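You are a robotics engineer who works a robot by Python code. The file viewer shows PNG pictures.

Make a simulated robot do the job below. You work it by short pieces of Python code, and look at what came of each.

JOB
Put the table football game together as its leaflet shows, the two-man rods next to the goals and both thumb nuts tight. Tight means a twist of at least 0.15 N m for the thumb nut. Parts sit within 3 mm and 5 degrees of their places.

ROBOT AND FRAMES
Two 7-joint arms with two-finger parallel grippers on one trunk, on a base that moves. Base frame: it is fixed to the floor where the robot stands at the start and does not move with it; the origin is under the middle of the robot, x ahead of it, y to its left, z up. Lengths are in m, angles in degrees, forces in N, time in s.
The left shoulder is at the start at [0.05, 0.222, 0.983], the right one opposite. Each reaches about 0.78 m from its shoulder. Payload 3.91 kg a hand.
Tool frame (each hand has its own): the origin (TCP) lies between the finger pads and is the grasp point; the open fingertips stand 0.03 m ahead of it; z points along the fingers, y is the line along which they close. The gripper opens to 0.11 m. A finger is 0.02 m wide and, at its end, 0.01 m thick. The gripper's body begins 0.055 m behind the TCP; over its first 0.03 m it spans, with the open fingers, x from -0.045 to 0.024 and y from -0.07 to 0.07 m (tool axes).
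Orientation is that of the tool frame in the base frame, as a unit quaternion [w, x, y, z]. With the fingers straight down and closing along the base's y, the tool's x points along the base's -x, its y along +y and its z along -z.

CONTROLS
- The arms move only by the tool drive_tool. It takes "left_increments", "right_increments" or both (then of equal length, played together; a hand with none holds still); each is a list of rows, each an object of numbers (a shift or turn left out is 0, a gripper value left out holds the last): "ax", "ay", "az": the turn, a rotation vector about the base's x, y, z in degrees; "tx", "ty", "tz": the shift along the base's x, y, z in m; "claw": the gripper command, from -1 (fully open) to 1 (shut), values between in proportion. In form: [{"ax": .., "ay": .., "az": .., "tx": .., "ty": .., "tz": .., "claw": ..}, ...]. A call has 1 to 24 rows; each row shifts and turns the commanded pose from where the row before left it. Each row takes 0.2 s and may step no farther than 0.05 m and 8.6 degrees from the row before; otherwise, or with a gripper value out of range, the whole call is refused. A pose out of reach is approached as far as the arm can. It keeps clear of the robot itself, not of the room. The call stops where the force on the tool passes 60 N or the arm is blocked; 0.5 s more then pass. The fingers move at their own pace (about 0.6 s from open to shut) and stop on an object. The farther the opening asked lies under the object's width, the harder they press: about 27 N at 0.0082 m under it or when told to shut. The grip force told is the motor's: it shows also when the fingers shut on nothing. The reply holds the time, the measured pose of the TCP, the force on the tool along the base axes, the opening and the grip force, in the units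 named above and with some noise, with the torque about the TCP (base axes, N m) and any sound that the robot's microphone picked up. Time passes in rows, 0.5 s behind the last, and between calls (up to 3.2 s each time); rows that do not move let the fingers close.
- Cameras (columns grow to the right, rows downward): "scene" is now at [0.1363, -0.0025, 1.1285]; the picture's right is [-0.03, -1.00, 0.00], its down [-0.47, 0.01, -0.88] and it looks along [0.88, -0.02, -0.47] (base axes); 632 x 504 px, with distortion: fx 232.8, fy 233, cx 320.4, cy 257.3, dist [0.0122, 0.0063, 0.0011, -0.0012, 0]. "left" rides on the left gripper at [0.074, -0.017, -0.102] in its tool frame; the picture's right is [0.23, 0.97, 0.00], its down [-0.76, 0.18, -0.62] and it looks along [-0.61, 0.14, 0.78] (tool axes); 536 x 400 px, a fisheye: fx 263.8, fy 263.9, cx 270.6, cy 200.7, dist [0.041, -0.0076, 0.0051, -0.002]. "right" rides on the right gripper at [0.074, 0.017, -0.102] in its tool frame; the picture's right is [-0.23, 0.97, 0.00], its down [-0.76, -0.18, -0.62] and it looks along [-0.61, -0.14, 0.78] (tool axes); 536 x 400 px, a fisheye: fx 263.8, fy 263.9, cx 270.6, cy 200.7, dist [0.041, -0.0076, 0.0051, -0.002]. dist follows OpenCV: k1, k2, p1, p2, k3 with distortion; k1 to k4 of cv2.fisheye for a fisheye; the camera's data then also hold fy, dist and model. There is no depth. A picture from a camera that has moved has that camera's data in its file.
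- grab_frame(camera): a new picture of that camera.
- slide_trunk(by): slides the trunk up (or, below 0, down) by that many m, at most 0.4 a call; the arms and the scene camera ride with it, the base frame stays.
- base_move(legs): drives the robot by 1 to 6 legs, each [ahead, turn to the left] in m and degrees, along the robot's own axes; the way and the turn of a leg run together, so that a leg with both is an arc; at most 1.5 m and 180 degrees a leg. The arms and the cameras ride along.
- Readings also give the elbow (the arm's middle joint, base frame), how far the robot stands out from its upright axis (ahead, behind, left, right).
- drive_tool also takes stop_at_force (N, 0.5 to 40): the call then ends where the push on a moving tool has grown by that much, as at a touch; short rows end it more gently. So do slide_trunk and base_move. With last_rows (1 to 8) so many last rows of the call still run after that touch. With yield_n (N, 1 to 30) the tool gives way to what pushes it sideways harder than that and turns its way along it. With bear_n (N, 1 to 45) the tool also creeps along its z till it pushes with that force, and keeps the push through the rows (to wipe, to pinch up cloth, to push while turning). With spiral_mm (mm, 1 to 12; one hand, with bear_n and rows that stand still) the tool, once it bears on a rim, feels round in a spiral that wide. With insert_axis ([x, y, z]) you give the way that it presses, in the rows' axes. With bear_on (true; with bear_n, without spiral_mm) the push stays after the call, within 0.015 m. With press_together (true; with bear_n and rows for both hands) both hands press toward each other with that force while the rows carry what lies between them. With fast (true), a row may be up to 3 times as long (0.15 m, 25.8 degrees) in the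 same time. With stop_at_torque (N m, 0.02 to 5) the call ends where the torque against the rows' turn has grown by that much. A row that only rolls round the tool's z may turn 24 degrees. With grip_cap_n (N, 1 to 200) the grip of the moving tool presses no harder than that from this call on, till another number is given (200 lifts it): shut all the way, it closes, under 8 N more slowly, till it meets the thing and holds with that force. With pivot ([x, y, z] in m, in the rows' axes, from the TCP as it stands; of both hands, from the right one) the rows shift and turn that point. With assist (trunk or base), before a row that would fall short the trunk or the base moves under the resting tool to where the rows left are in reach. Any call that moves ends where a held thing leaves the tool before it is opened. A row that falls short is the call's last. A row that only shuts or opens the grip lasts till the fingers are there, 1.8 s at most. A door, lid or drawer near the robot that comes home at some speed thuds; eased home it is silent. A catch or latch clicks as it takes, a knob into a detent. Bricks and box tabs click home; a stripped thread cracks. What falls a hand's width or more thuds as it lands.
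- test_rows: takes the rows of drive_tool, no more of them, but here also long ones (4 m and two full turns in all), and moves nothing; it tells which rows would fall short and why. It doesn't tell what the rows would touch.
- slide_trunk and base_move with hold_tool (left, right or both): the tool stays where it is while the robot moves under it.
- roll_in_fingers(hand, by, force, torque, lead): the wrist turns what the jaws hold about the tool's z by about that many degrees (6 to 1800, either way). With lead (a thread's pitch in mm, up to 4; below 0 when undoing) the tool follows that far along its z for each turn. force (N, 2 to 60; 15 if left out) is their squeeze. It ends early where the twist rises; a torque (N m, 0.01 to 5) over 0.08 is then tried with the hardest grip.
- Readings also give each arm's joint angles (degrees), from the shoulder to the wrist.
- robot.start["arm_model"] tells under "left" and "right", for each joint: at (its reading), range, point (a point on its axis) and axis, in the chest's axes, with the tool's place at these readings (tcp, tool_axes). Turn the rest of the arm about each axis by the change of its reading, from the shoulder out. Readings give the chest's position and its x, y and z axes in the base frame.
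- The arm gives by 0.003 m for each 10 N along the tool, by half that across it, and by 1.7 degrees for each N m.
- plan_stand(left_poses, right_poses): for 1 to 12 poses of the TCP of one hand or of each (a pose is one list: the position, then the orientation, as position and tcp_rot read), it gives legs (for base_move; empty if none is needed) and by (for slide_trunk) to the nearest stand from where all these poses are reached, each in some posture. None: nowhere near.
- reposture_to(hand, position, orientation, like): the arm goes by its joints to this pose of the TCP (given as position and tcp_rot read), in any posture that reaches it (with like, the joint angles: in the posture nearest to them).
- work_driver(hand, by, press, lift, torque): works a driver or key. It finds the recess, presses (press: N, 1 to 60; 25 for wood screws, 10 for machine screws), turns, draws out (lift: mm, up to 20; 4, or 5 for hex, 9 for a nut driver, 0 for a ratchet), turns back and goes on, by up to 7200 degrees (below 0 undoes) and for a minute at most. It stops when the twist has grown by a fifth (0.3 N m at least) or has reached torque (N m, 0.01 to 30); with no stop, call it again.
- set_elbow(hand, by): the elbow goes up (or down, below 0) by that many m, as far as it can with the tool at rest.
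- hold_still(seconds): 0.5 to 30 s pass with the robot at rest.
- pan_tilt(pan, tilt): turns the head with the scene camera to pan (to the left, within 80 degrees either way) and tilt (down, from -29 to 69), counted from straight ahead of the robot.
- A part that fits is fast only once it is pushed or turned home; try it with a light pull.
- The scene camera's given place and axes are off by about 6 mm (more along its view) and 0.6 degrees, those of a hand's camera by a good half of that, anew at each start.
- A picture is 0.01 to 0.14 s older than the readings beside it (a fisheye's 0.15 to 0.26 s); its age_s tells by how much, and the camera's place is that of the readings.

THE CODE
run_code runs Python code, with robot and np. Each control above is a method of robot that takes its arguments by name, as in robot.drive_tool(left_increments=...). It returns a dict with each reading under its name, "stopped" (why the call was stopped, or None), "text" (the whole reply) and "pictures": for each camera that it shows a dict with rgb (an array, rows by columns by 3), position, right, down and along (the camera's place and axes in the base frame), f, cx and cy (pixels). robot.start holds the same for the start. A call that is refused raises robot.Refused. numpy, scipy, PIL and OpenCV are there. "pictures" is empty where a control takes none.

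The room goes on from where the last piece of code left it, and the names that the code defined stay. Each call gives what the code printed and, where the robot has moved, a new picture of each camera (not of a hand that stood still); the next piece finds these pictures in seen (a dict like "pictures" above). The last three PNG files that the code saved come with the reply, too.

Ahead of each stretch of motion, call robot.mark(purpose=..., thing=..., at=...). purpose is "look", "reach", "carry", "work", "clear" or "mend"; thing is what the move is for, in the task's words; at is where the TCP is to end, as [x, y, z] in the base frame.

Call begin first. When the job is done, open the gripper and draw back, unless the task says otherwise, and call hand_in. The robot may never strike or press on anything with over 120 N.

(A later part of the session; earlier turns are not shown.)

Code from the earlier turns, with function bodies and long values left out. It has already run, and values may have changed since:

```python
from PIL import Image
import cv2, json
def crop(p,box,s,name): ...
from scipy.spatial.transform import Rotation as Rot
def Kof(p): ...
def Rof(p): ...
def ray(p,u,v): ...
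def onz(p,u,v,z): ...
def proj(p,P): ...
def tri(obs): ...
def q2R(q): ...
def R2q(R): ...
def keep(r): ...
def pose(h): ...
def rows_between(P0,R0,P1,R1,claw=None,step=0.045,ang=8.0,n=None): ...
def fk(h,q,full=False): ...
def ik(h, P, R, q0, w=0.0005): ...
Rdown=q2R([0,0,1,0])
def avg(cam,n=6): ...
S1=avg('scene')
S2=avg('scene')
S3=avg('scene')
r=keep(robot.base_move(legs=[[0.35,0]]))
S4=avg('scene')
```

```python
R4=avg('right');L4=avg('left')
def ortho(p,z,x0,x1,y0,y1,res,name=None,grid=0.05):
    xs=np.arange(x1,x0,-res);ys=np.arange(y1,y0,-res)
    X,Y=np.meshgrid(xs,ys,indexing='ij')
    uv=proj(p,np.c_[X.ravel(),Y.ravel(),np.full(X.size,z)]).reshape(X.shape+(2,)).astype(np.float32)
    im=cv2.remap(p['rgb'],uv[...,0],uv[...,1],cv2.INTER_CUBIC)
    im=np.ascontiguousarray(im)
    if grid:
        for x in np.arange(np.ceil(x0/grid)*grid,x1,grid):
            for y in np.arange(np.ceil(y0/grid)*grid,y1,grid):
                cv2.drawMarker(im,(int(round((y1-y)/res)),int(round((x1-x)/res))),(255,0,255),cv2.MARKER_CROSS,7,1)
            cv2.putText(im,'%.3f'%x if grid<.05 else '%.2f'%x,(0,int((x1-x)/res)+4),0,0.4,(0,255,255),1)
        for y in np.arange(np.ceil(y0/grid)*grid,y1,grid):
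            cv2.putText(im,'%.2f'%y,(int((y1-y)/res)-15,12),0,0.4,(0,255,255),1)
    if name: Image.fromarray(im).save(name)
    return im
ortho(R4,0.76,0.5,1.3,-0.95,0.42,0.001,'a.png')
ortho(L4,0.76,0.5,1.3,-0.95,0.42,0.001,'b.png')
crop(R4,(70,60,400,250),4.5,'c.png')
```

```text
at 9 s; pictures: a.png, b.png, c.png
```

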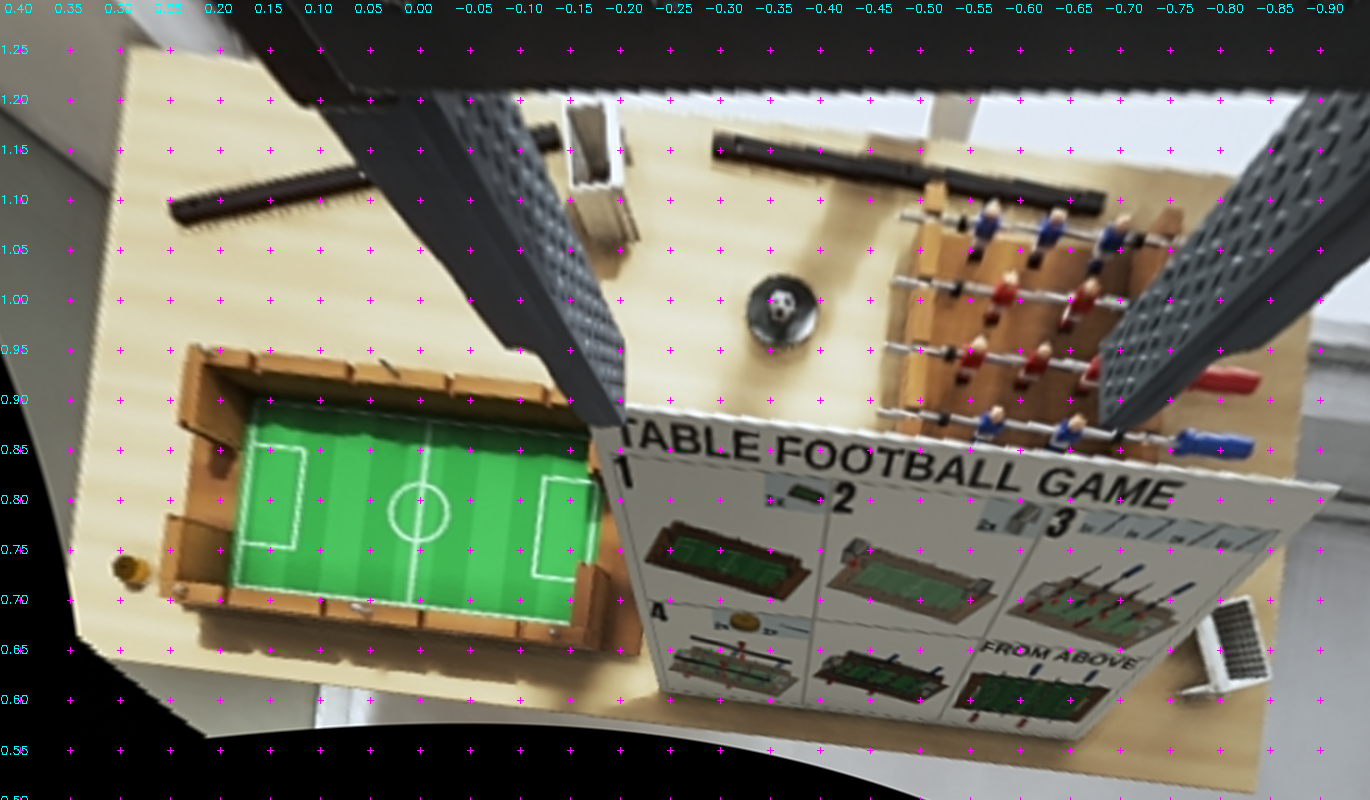

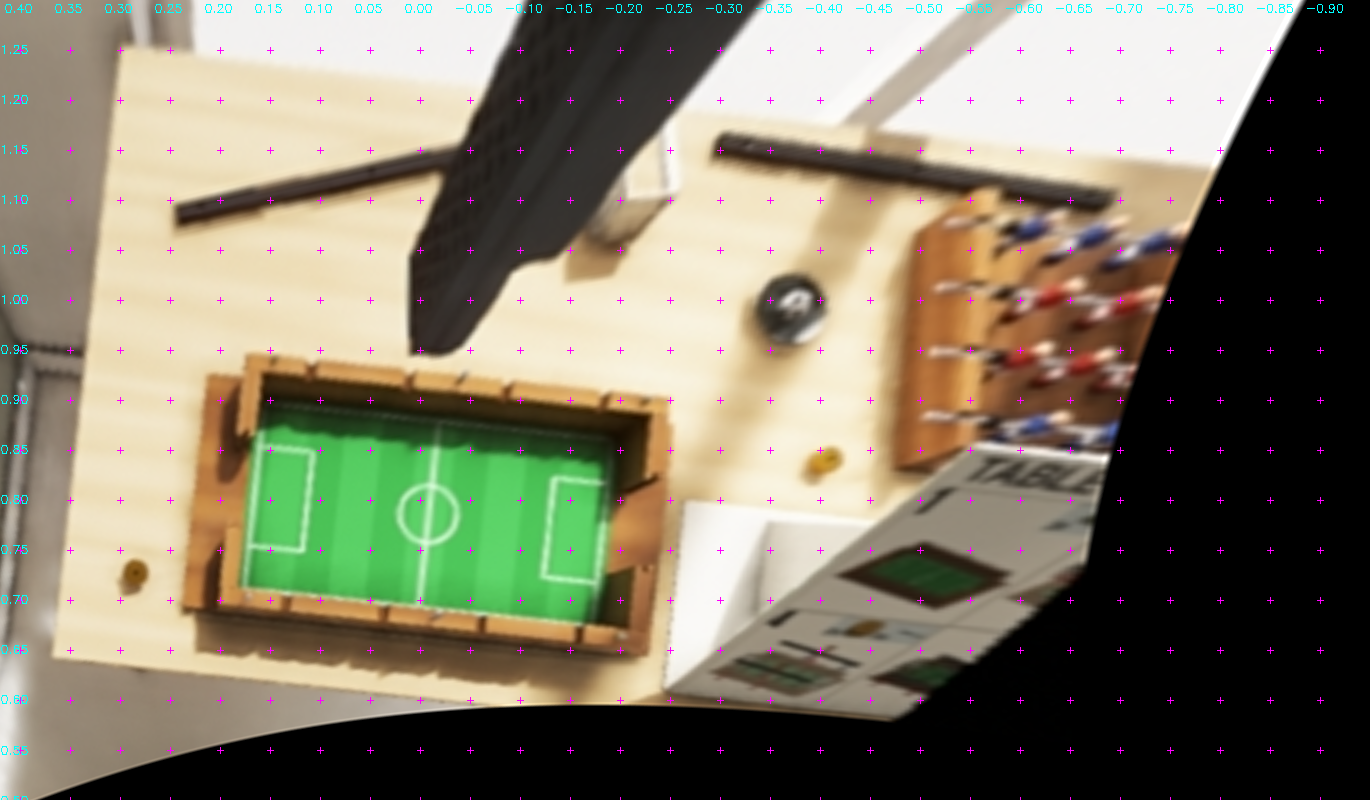

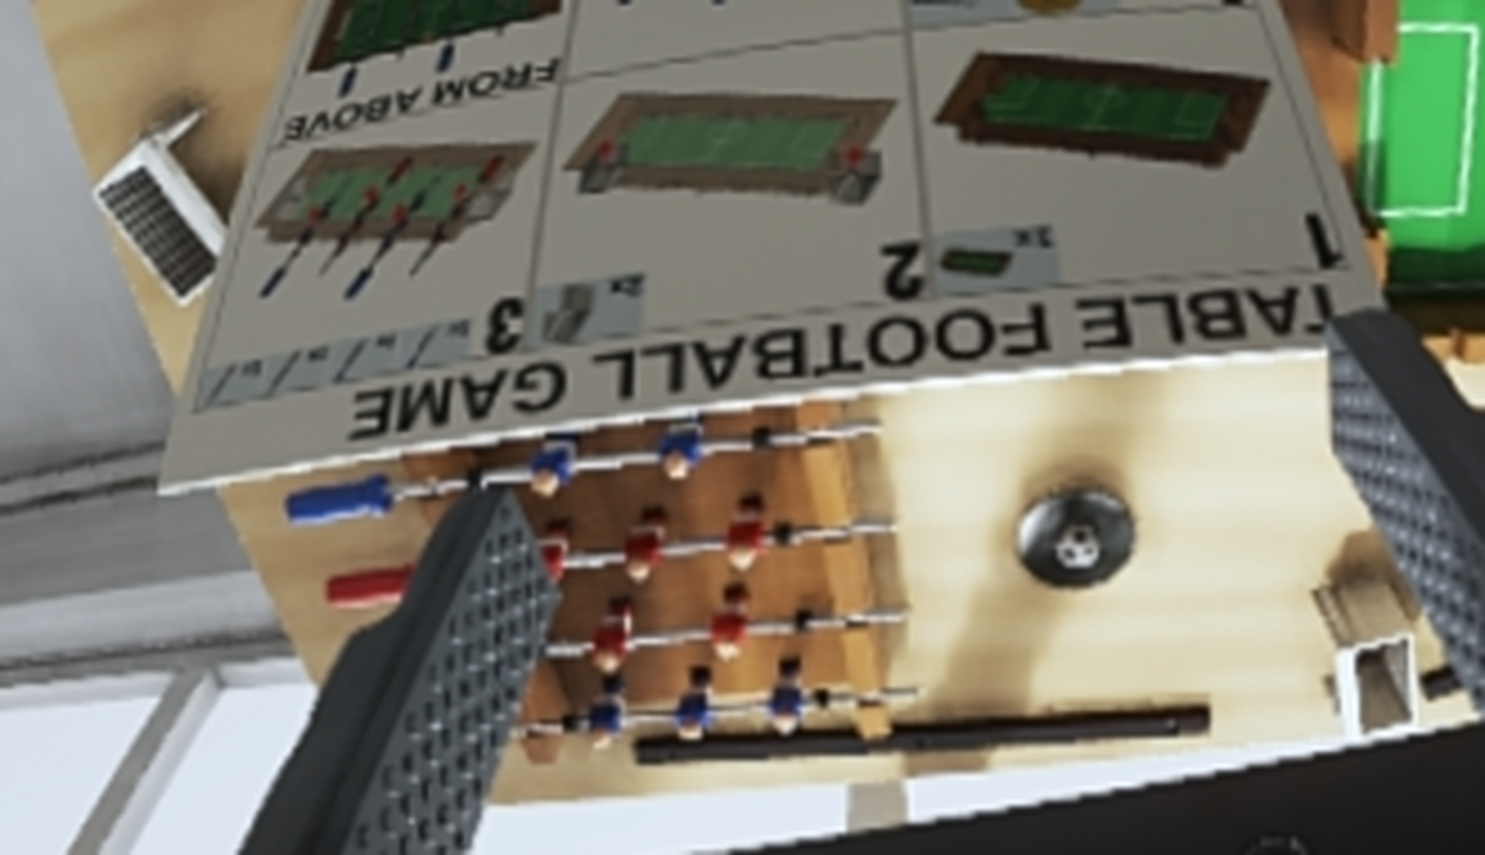

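```python
def long_rows(P0,R0,way):
    rows=[]
    for P1,R1 in way:
        rows+=rows_between(P0,R0,P1,R1,n=1);P0,R0=np.array(P1),R1
    return rows
def Rz(a): return Rot.from_euler('z',a,degrees=True)
def Ry(a): return Rot.from_euler('y',a,degrees=True)
def Rx(a): return Rot.from_euler('x',a,degrees=True)
bx=0.3483
P0,R0=pose('left')
for z in (0.62,0.75):
  way=[([bx+0.35,0.15,0.95],Rdown),([bx+0.30,0.05,z],Rdown)]+[([bx+0.30-0.02*i,0.05,z],Rdown) for i in range(1,16)]
  print(z,robot.test_rows(left_increments=long_rows(P0,R0,way))['text'])
  way=[([bx+0.35,0.25,0.95],Rdown),([bx+0.1,0.34,z],Rdown),([bx+0.0,0.34,z],Rdown)]+[([bx,0.34-0.02*i,z],Rdown) for i in range(1,16)]
  print(z,robot.test_rows(left_increments=long_rows(P0,R0,way))['text'])
```

```text
0.62 left hand would fall short: row 2, 3, 4, 5, 6, 7, 8, 9, 10, 11, 12, 13, 14, 15, 16, 17 (row 2: joint 1, 2 at its end (1 is at the shoulder); short by 0.348 m and 0.0 degrees; no clear posture reaches the last pose from here; it does with the base 0.2 m ahead and 0.0 to the left; with assist the robot looks for a place from which the rows are in reach)
0.62 left hand would fall short: row 2, 3, 4, 5, 6, 7, 8, 9, 10, 11, 12, 13, 14, 15, 16, 17, 18 (row 2: joint 1, 2 at its end (1 is at the shoulder); short by 0.29 m and 0.0 degrees; no clear posture reaches the last pose from here; it does with the base 0.2 m ahead and 0.0 to the left; with assist the robot looks for a place from which the rows are in reach)
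0.75 left hand would fall short: row 2, 3, 4, 5, 6, 7, 8, 9, 10, 11, 12, 13, 14, 15, 16, 17 (row 2: joint 1, 2 at its end (1 is at the shoulder); short by 0.229 m and 0.0 degrees; no clear posture reaches the last pose from here; it does with the base 0.2 m ahead and 0.0 to the left; with assist the robot looks for a place from which the rows are in reach)
0.75 left hand would fall short: row 2, 3, 4, 5, 6, 7, 8, 9, 10, 11, 12, 13, 14, 15, 16, 17, 18 (row 2: joint 1 at its end (1 is at the shoulder); short by 0.16 m and 0.0 degrees; no clear posture reaches the last pose from here; it does with the base 0.2 m ahead and 0.0 to the left; with assist the robot looks for a place from which the rows are in reach)
at 9 s; pictures: scene
```

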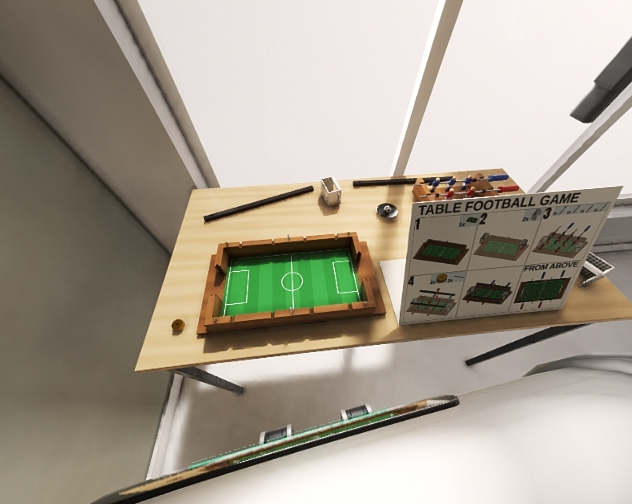

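```python
P0,R0=pose('right')
out=[]
for z in (0.66,0.75):
  way=[([bx+0.40,-0.15,1.15],Rdown),([bx+0.35,-0.05,0.9],Rdown),([bx+0.30,-0.05,z],Rdown)]+[([bx+0.30-0.02*i,-0.05,z],Rdown) for i in range(1,16)]
  print(z,robot.test_rows(right_increments=long_rows(P0,R0,way))['text'])
  way=[([bx+0.40,-0.15,1.15],Rdown),([bx+0.35,-0.2,0.9],Rdown),([bx+0.2,-0.34,z],Rdown),([bx+0.0,-0.34,z],Rdown)]+[([bx,-0.34+0.02*i,z],Rdown) for i in range(1,16)]
  print(z,robot.test_rows(right_increments=long_rows(P0,R0,way))['text'])
```

```text
0.66 right hand would fall short: row 9, 10, 11, 12, 13, 14, 15, 16, 17, 18 (row 9: the arm would meet the robot's body; short by 0.013 m and 0.0 degrees; no clear posture reaches the last pose from here; it does with the base 0.2 m ahead and 0.0 to the left; with assist the robot looks for a place from which the rows are in reach)
0.66 right hand would fall short: row 6, 7, 8, 9, 10, 11, 12, 13, 14, 15, 16, 17, 18, 19 (row 6: joint 5, 7 at its end (1 is at the shoulder); short by 0.012 m and 1.0 degrees; no clear posture reaches the last pose from here; it does with the base 0.2 m ahead and 0.0 to the left; with assist the robot looks for a place from which the rows are in reach)
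0.75 right hand would fall short: row 8, 9, 10, 11, 12, 13, 14, 15, 16, 17, 18 (row 8: the arm would meet the robot's body; short by 0.004 m and 0.0 degrees; no clear posture reaches the last pose from here; it does with the base 0.2 m ahead and 0.0 to the left; with assist the robot looks for a place from which the rows are in reach)
0.75 right hand would fall short: row 4, 5, 6, 7, 8, 9, 10, 11, 12, 13, 14, 15, 16, 17, 18, 19 (row 4: joint 5 at its end (1 is at the shoulder); short by 0.106 m and 0.0 degrees; no clear posture reaches the last pose from here; it does with the base 0.2 m ahead and 0.0 to the left; with assist the robot looks for a place from which the rows are in reach)
at 9 s; pictures: scene
```

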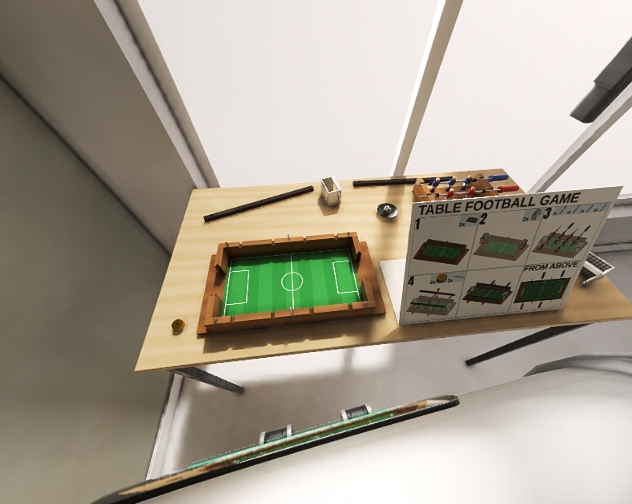

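```python
import re
def probe(z,ang,yaw=None,r0=0.34):
    # approach the axis from direction ang (deg), hand yawed so that the camera faces the axis
    d=np.array([np.cos(np.radians(ang)),np.sin(np.radians(ang)),0]); c=np.array([bx,0,z])
    Ry_=Rz(ang if yaw is None else yaw)*Rdown
    way=[([bx+0.40,-0.15,1.15],Rdown),([bx+0.38,-0.15,0.9],Rdown),(c+d*r0,Ry_)]+[(c+d*(r0-0.015*i),Ry_) for i in range(1,19)]
    t=robot.test_rows(right_increments=long_rows(*pose('right'),way))['text']
    m=re.search(r'\(row (\d+): ([^;]*); short by ([\d.]+)',t)
    if not m: return t
    n=int(m.group(1)); return round(r0-0.015*(n-3)+float(m.group(3)),3),n,m.group(2)
for z in (0.60,0.66,0.72,0.78,0.84,0.9):
    print(z,[probe(z,a) for a in (0,-25,-45,-65,-90)])
```

```text
0.6 [(0.258, 9, "the arm would meet the robot's body"), (0.267, 9, "the arm would meet the robot's body"), (0.308, 6, "the arm would meet the robot's body"), (0.318, 5, "the arm would meet the robot's body"), (0.293, 7, 'joint 5 at its end (1 is at the shoulder)')]
0.66 [(0.191, 14, "the arm would meet the robot's body"), (0.224, 11, "the arm would meet the robot's body"), (0.269, 8, "the arm would meet the robot's body"), (0.287, 7, 'joint 5 at its end (1 is at the shoulder)'), (0.291, 7, "the arm would meet the robot's body")]
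0.72 [(0.203, 13, "the arm would meet the robot's body"), (0.217, 12, "the arm would meet the robot's body"), (0.231, 11, "the arm would meet the robot's body"), (0.284, 7, "the arm would meet the robot's body"), (0.472, 3, 'joint 5 at its end (1 is at the shoulder)')]
0.78 [(0.203, 13, "the arm would meet the robot's body"), (0.213, 12, "the arm would meet the robot's body"), (0.231, 11, "the arm would meet the robot's body"), (0.282, 8, "the arm would meet the robot's body"), (0.459, 3, 'joint 5 at its end (1 is at the shoulder)')]
0.84 [(0.203, 13, "the arm would meet the robot's body"), (0.207, 13, "the arm would meet the robot's body"), (0.231, 11, "the arm would meet the robot's body"), (0.318, 5, 'joint 4 at its end (1 is at the shoulder)'), (0.568, 3, 'joint 4 at its end (1 is at the shoulder)')]
0.9 [(0.203, 13, "the arm would meet the robot's body"), (0.207, 13, "the arm would meet the robot's body"), (0.319, 5, 'joint 4 at its end (1 is at the shoulder)'), (0.436, 3, 'joint 4 at its end (1 is at the shoulder)'), (0.596, 3, 'joint 4 at its end (1 is at the shoulder)')]
at 9 s; pictures: scene
```

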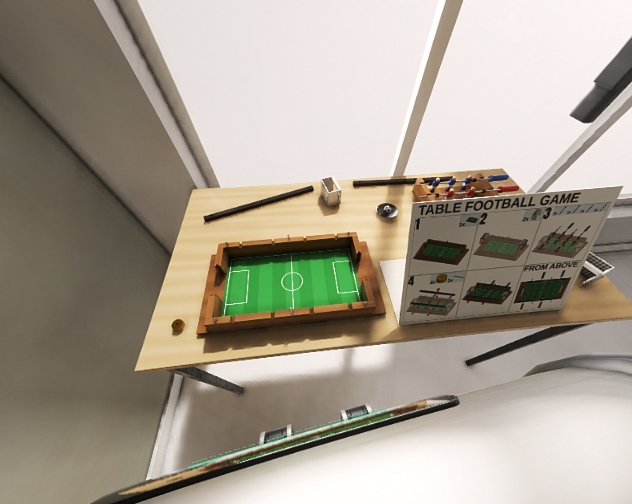

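```python
S4=avg('scene',12)
crop(S4,(185,220,395,345),7,'a.png')
def montage(items,name,h=600):
    ims=[]
    for p,box in items:
        im=Image.fromarray(p['rgb']).crop(box); s=h/im.height
        ims.append(np.array(im.resize((int(im.width*s),h),Image.LANCZOS)))
    Image.fromarray(np.hstack(ims)).save(name)
montage([(S4,(312,170,352,215)),(R4,(355,182,395,227)),(R4,(82,80,127,130)),(S1,(585,245,632,297))],'b.png',450)
# rectified leaflet
def rect_leaf(p,quad,W=1400,H=1000):
    TL,TR,BR,BL=[np.array(q) for q in quad]
    a,b=np.meshgrid(np.linspace(0,1,W),np.linspace(0,1,H))
    P=(TL*(1-a)[...,None]+TR*a[...,None])*(1-b)[...,None]+(BL*(1-a)[...,None]+BR*a[...,None])*b[...,None]
    uv=proj(p,P.reshape(-1,3)).reshape(H,W,2).astype(np.float32)
    return cv2.remap(p['rgb'],uv[...,0],uv[...,1],cv2.INTER_LANCZOS4)
quad=[(0.7587,-0.2574,1.0232),(0.7208,-0.6774,1.0253),(0.577,-0.668,0.757),(0.6174,-0.2461,0.757)]
im=rect_leaf(S4,quad); Image.fromarray(np.clip(im*1.6,0,255).astype(np.uint8)).save('c.png')
```

```text
at 9 s; pictures: a.png, b.png, c.png
```

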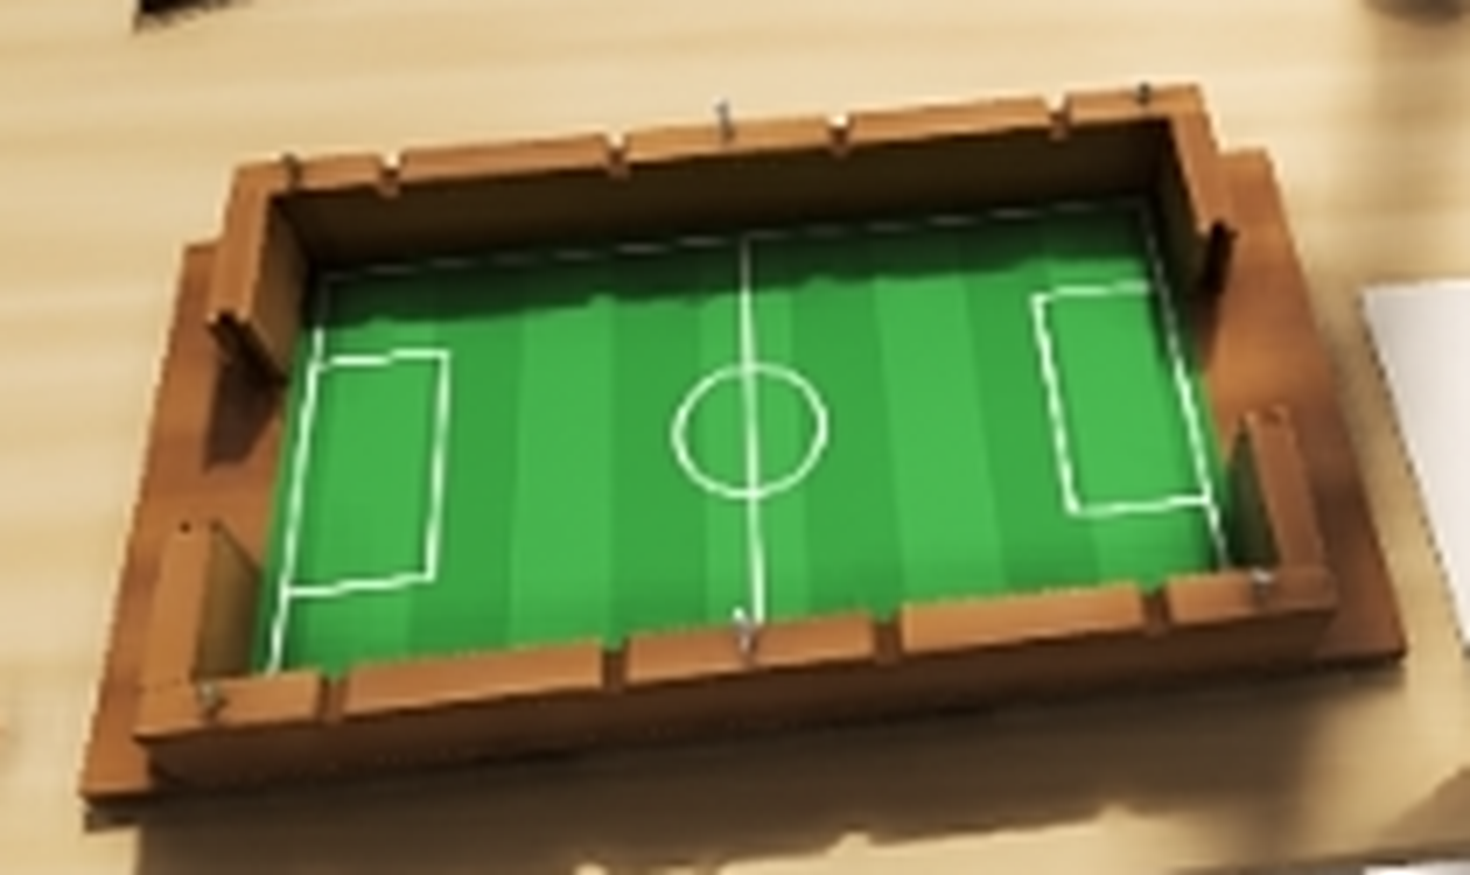

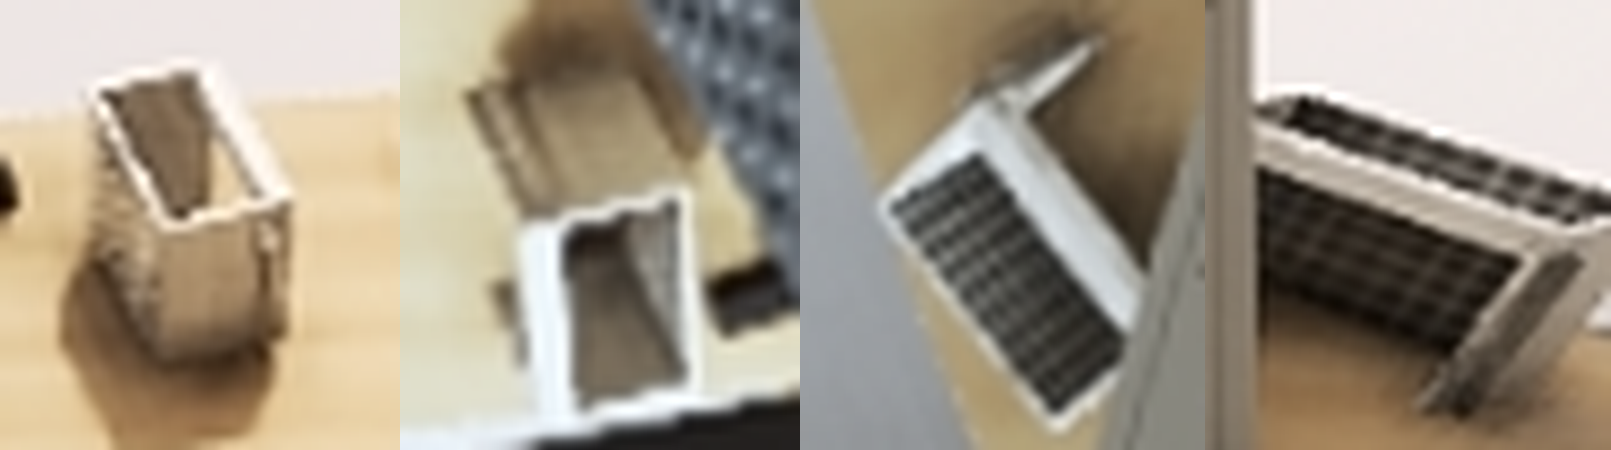

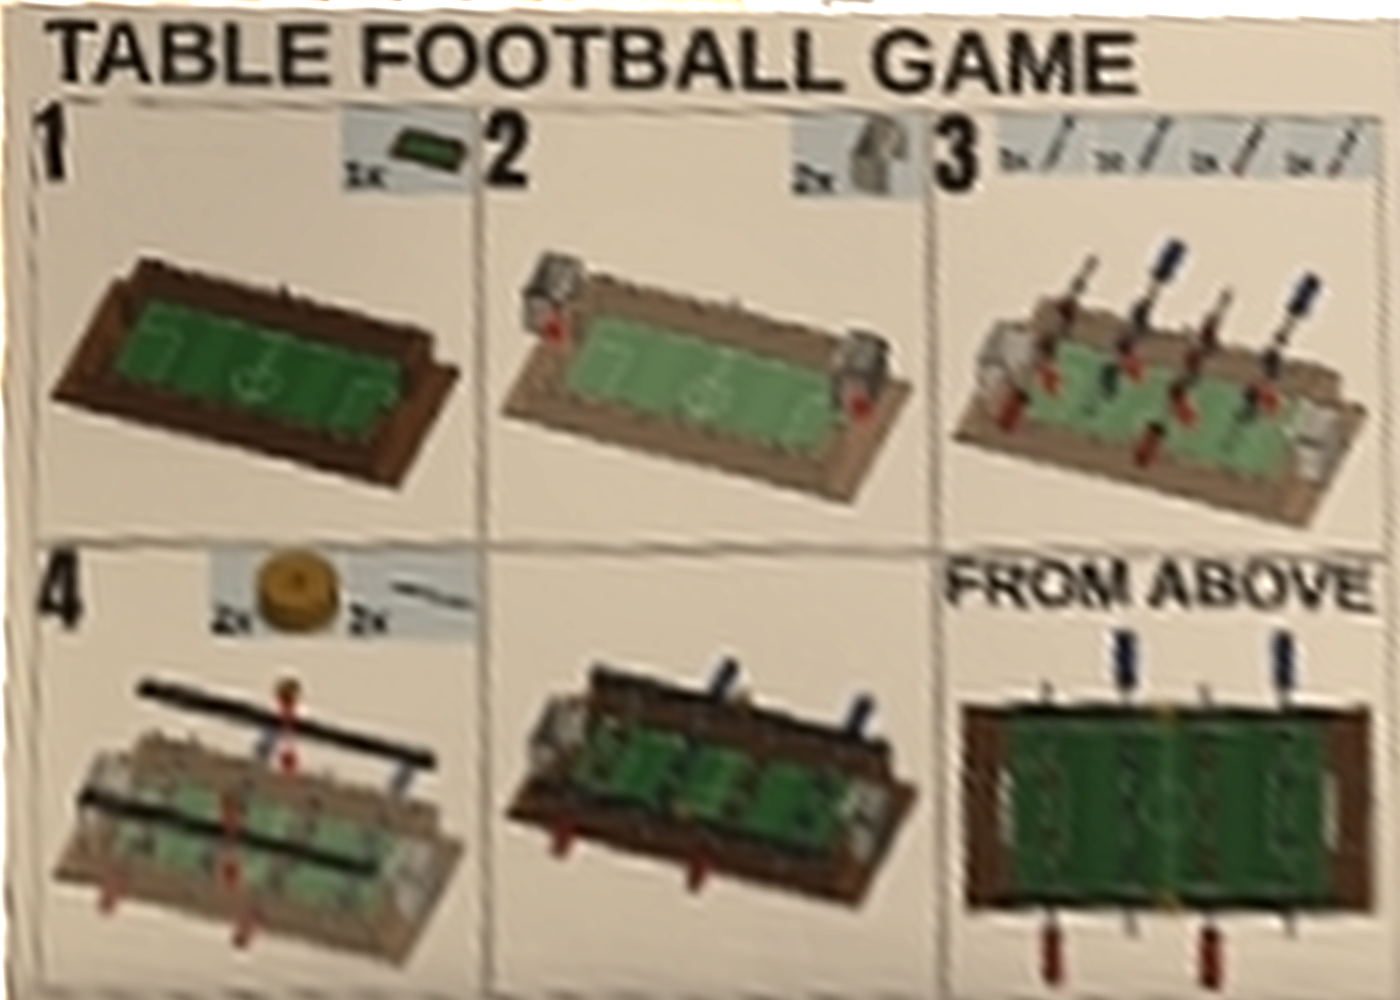

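```python
def zoom(p,box,s,name=None,marks=None,tick=10,gain=1.0):
    x0,y0,x1,y1=box
    W,H=int((x1-x0)*s),int((y1-y0)*s)
    uu,vv=np.meshgrid(x0+np.arange(W)/s,y0+np.arange(H)/s)
    im=cv2.remap(p['rgb'],uu.astype(np.float32),vv.astype(np.float32),cv2.INTER_CUBIC)
    if gain!=1: im=np.clip(255*(im/255.)**(1/gain),0,255).astype(np.uint8)
    im=np.ascontiguousarray(im)
    if marks is not None:
        for m in np.atleast_2d(marks):
            cv2.drawMarker(im,(int(round((m[0]-x0)*s)),int(round((m[1]-y0)*s))),(255,0,255),cv2.MARKER_CROSS,9,1)
    if name: Image.fromarray(im).save(name)
    return im
def uz(box,s,x,y): return (box[0]+x/s,box[1]+y/s)
zoom(R4,(345,15,536,165),7,'a.png')
zoom(L4,(75,0,305,150),6,'b.png')
zoom(S4,(185,220,415,345),6,'c.png')
```

```text
at 9 s; pictures: a.png, b.png, c.png
```

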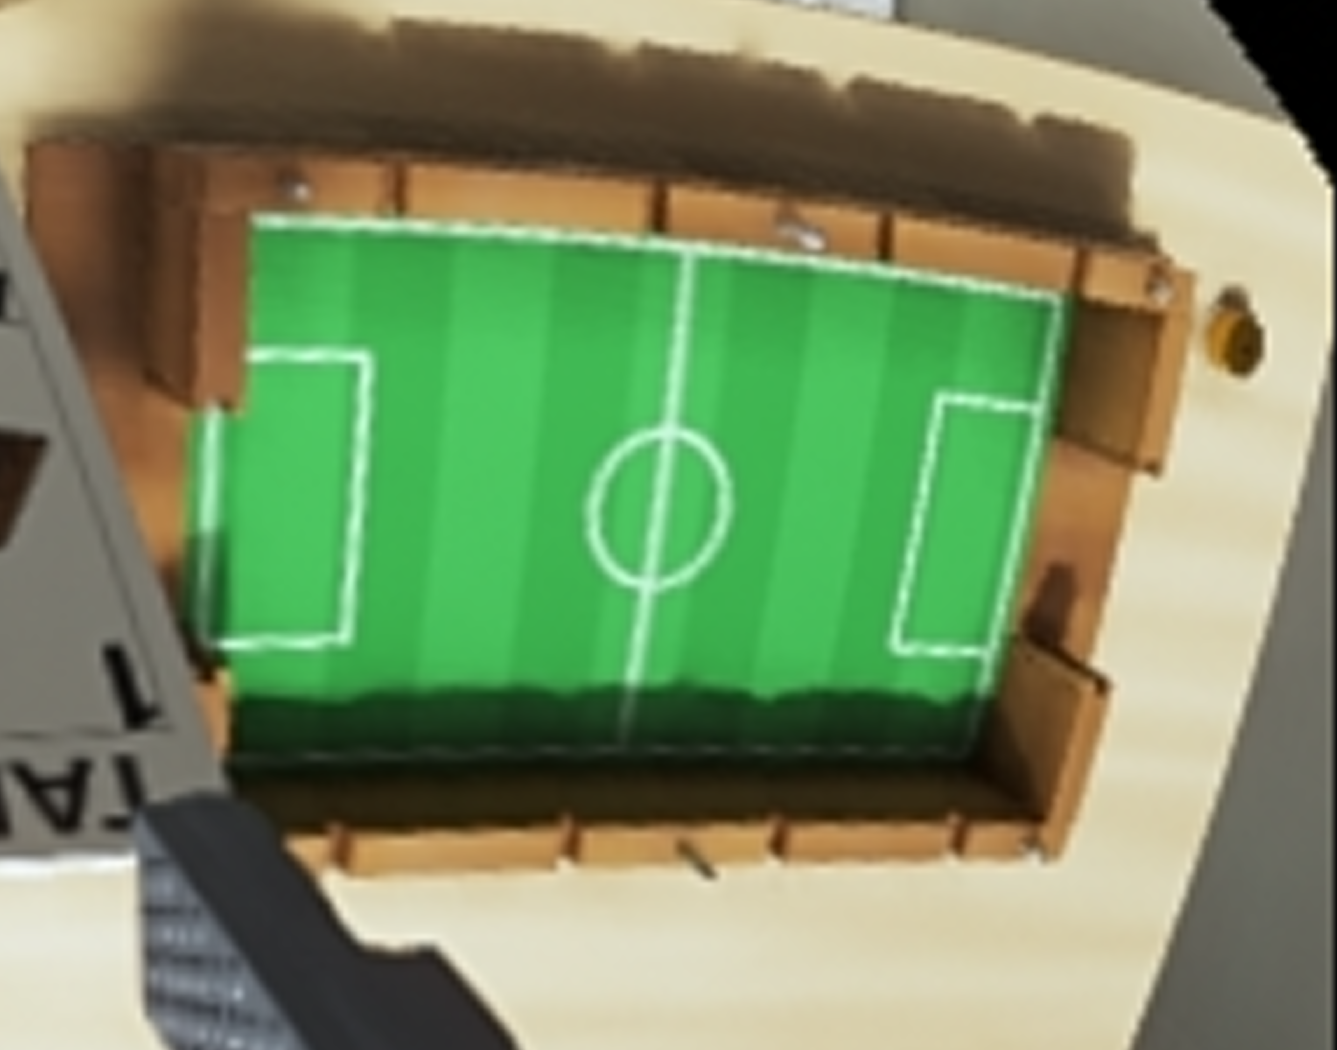

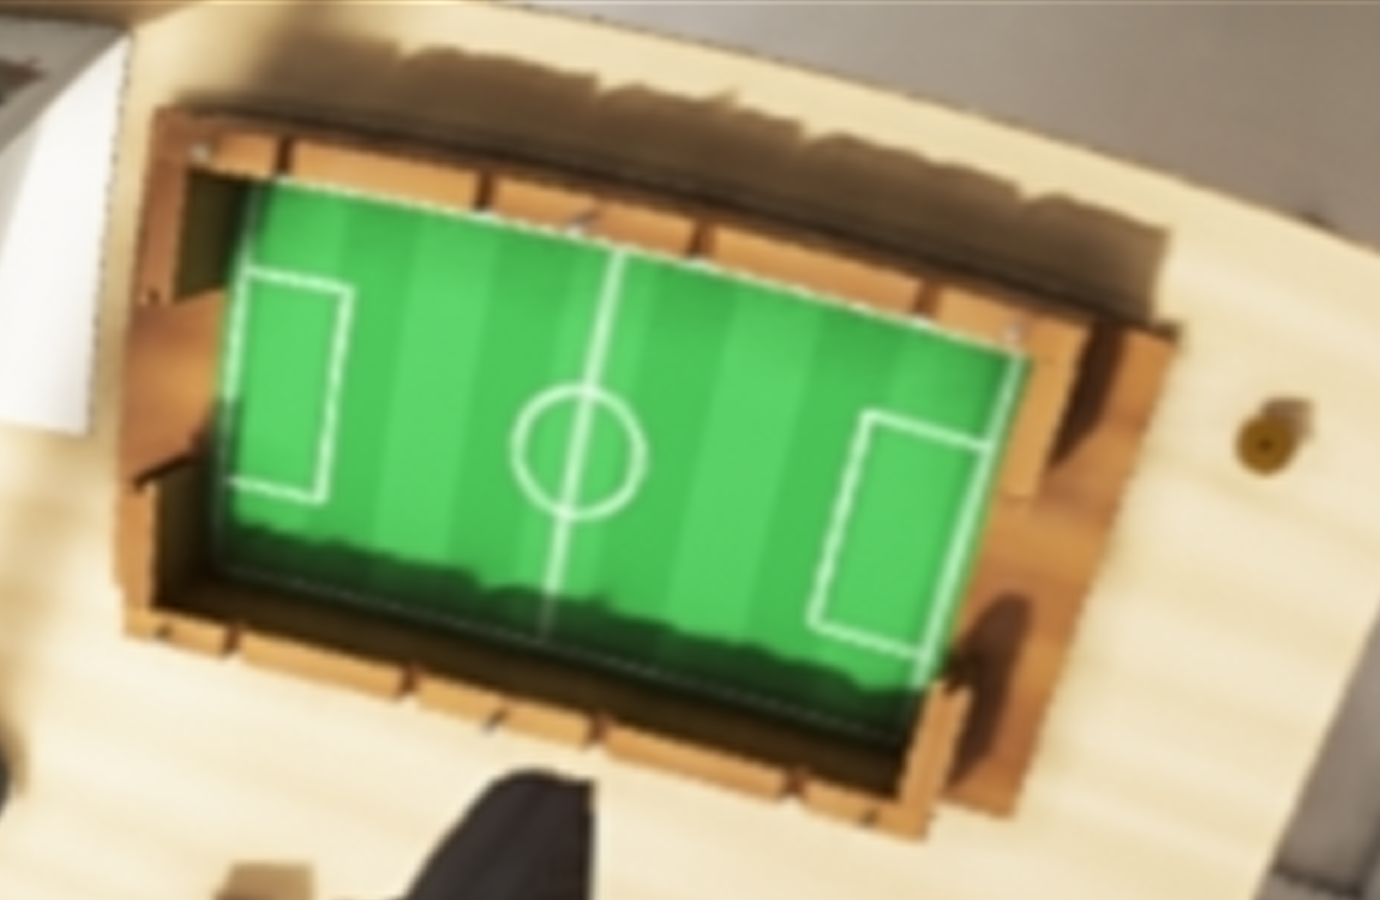

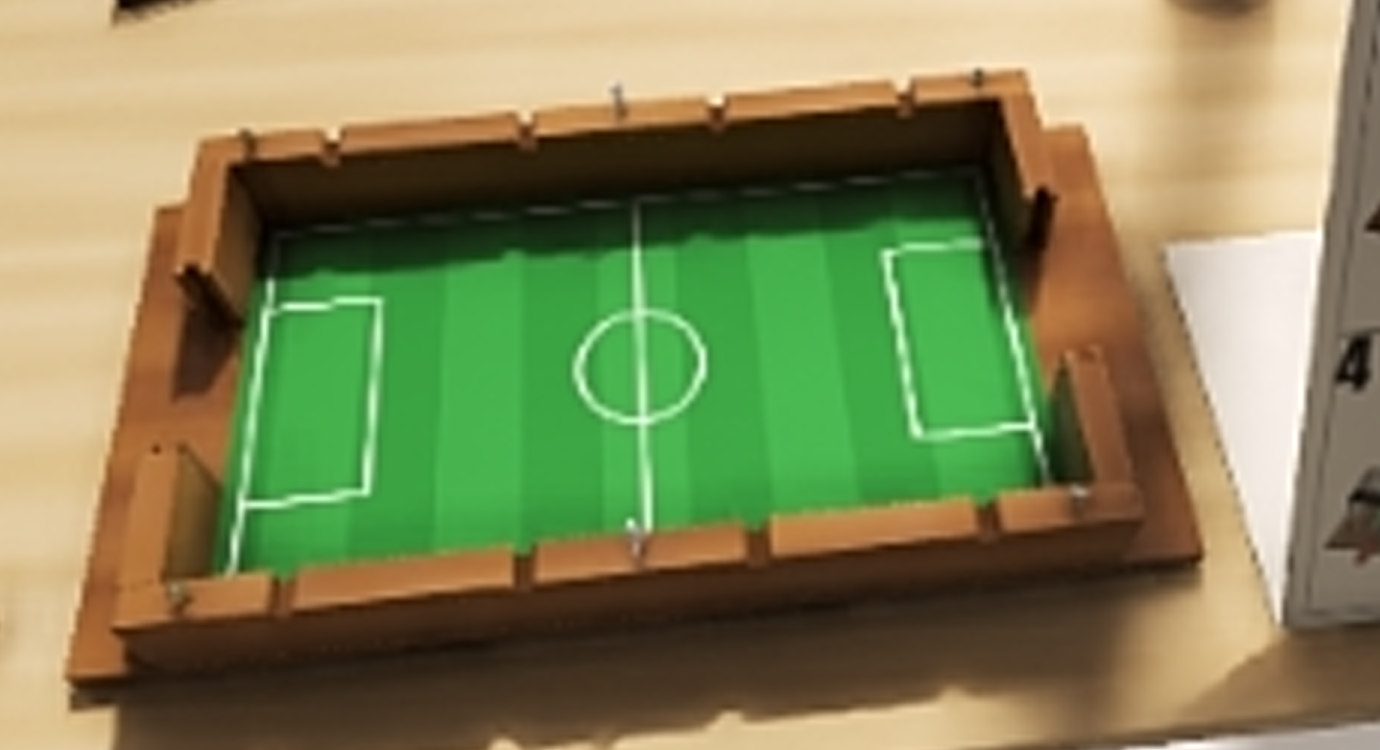

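```python
bR,bL,bS=((345,15),7),((75,0),6),((185,220),6)
F={ # name: R4, L4, S4
'c':((659,510),(580,452),(640,366)),
'bLn':((941,399),(869,412),(367,493)),'bLf':((897,647),(814,622),(381,299)),
'bRn':((368,356),(350,289),(918,436)),'bRf':((347,638),(322,499),(885,254)),
'n1':((1079,272),(927,300),(282,594)),'n2':((885,238),(703,243),(523,564)),'n3':((660,209),(485,193),(757,539)),'n4':((396,190),(283,157),(988,514)),
'f1':((956,838),(793,785),(333,141)),'f2':((777,840),(596,729),(527,122)),'f3':((568,842),(409,681),(716,105)),'f4':((338,850),(232,640),(905,89)),
'sn':((818,240),(574,230),(632,523)),'sf':((714,877),(488,727),(616,89)),
'oLf':((1058,860),(925,840),(201,141)),'oLn':((1196,272),(1088,328),(115,629)),'oRf':(None,(124,634),(1024,71))}
OBS={}
for k,v in F.items():
    OBS[k]=[(p,*uz(b[0],b[1],*xy)) for p,b,xy in zip((R4,L4,S4),(bR,bL,bS),v) if xy]
    X,e=tri(OBS[k]);print(k,X,np.array(e).ravel())
print('leafTL',tri([(S1,412,179.5),(S2,398,260),(S4,412.3,202.3)]))
print('leafBL',tri([(S1,409,295),(S2,396,358),(S4,399,324.3),(L4,96.6,5.8)]))
```

```text
c [ 0.7848 -0.0041  0.7683] [ 0.  -0.3 -0.1  0.4  0.1  0.2]
bLn [0.7485 0.1194 0.769 ] [-0.2 -0.8 -0.3  0.6 -0.3 -0.1]
bLf [0.8454 0.1097 0.7695] [-0.  -0.3 -0.2  0.4 -0.1  0.1]
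bRn [ 0.7222 -0.1174  0.7713] [-0.   0.  -0.4  0.3 -0.3  0.5]
bRf [ 0.819  -0.1274  0.7707] [ 0.2  0.3 -0.   0.1  0.1  0.3]
n1 [0.6911 0.1407 0.8146] [-0.3 -1.1 -0.2  0.6 -0.3 -0.4]
n2 [0.6819 0.0513 0.816 ] [-0.2 -0.4 -0.4  0.4 -0.4  0.1]
n3 [ 0.6713 -0.0379  0.819 ] [-0.1 -0.4 -0.3  0.5 -0.2  0.3]
n4 [ 0.6618 -0.127   0.82  ] [-0.  -0.2 -0.3  0.5 -0.1  0.5]
f1 [0.9055 0.1171 0.8143] [ 0.3 -0.1 -0.1  0.6  0.4  0.5]
f2 [0.8942 0.0274 0.8175] [ 0.5 -0.  -0.2  0.9  0.5  0.8]
f3 [ 0.8846 -0.0612  0.8173] [ 0.8  0.5 -0.1  0.8  0.8  1.2]
f4 [ 0.8744 -0.1498  0.819 ] [ 0.7  0.9 -0.2  0.5  0.5  1.2]
sn [0.6792 0.0072 0.8386] [-0.1  0.  -0.3  0.1 -0.3  0.2]
sf [ 0.8909 -0.015   0.838 ] [-0.  -0.7 -0.1  0.7  0.1  0. ]
oLf [0.9222 0.1781 0.8112] [ 0.2 -0.5 -0.1  0.8  0.4  0.2]
oLn [0.6904 0.2019 0.8133] [-0.3 -0.8 -0.5  0.7 -0.7 -0. ]
oRf [ 0.875  -0.2066  0.8221] [-0.1  0.1 -0.1  0.2]
leafTL (array([ 0.7599, -0.258 ,  1.0229]), [array([0.3, 0. ]), array([-0.2, -0.2]), array([-0.1,  0.2])])
leafBL (array([ 0.6125, -0.2435,  0.7635]), [array([ 0.4, -0.1]), array([-0.5,  0.3]), array([-0.5,  0.4]), array([-0.8,  0.4])])
at 9 s; pictures: none, as the robot has not moved
```

```python
print('wall',[onz(S1,u,v,0) for u,v in [(226,330),(170,425),(122,503)]],[onz(S3,u,v,0) for u,v in [(195,290),(183,375)]])
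a=zoom(S4,(195,160,530,230),4.5); b=zoom(R4,(120,140,500,240),4)
W=max(a.shape[1],b.shape[1]); pad=lambda im:np.pad(im,((0,0),(0,W-im.shape[1]),(0,0)))
c=zoom(L4,(0,60,260,200),5)
Image.fromarray(np.vstack([pad(a),pad(b)])).save('a.png'); Image.fromarray(c).save('b.png')
Image.fromarray(np.hstack([zoom(R4,(80,75,130,135),12),zoom(S4,(572,235,622,295),12)])).save('c.png')
```

```text
wall [array([1.2705, 0.5797, 0.    ]), array([0.7228, 0.6365, 0.    ]), array([0.4923, 0.665 , 0.    ])] [array([ 0.9428,  0.6154, -0.    ]), array([0.4543, 0.6268, 0.    ])]
at 9 s; pictures: a.png, b.png, c.png
```

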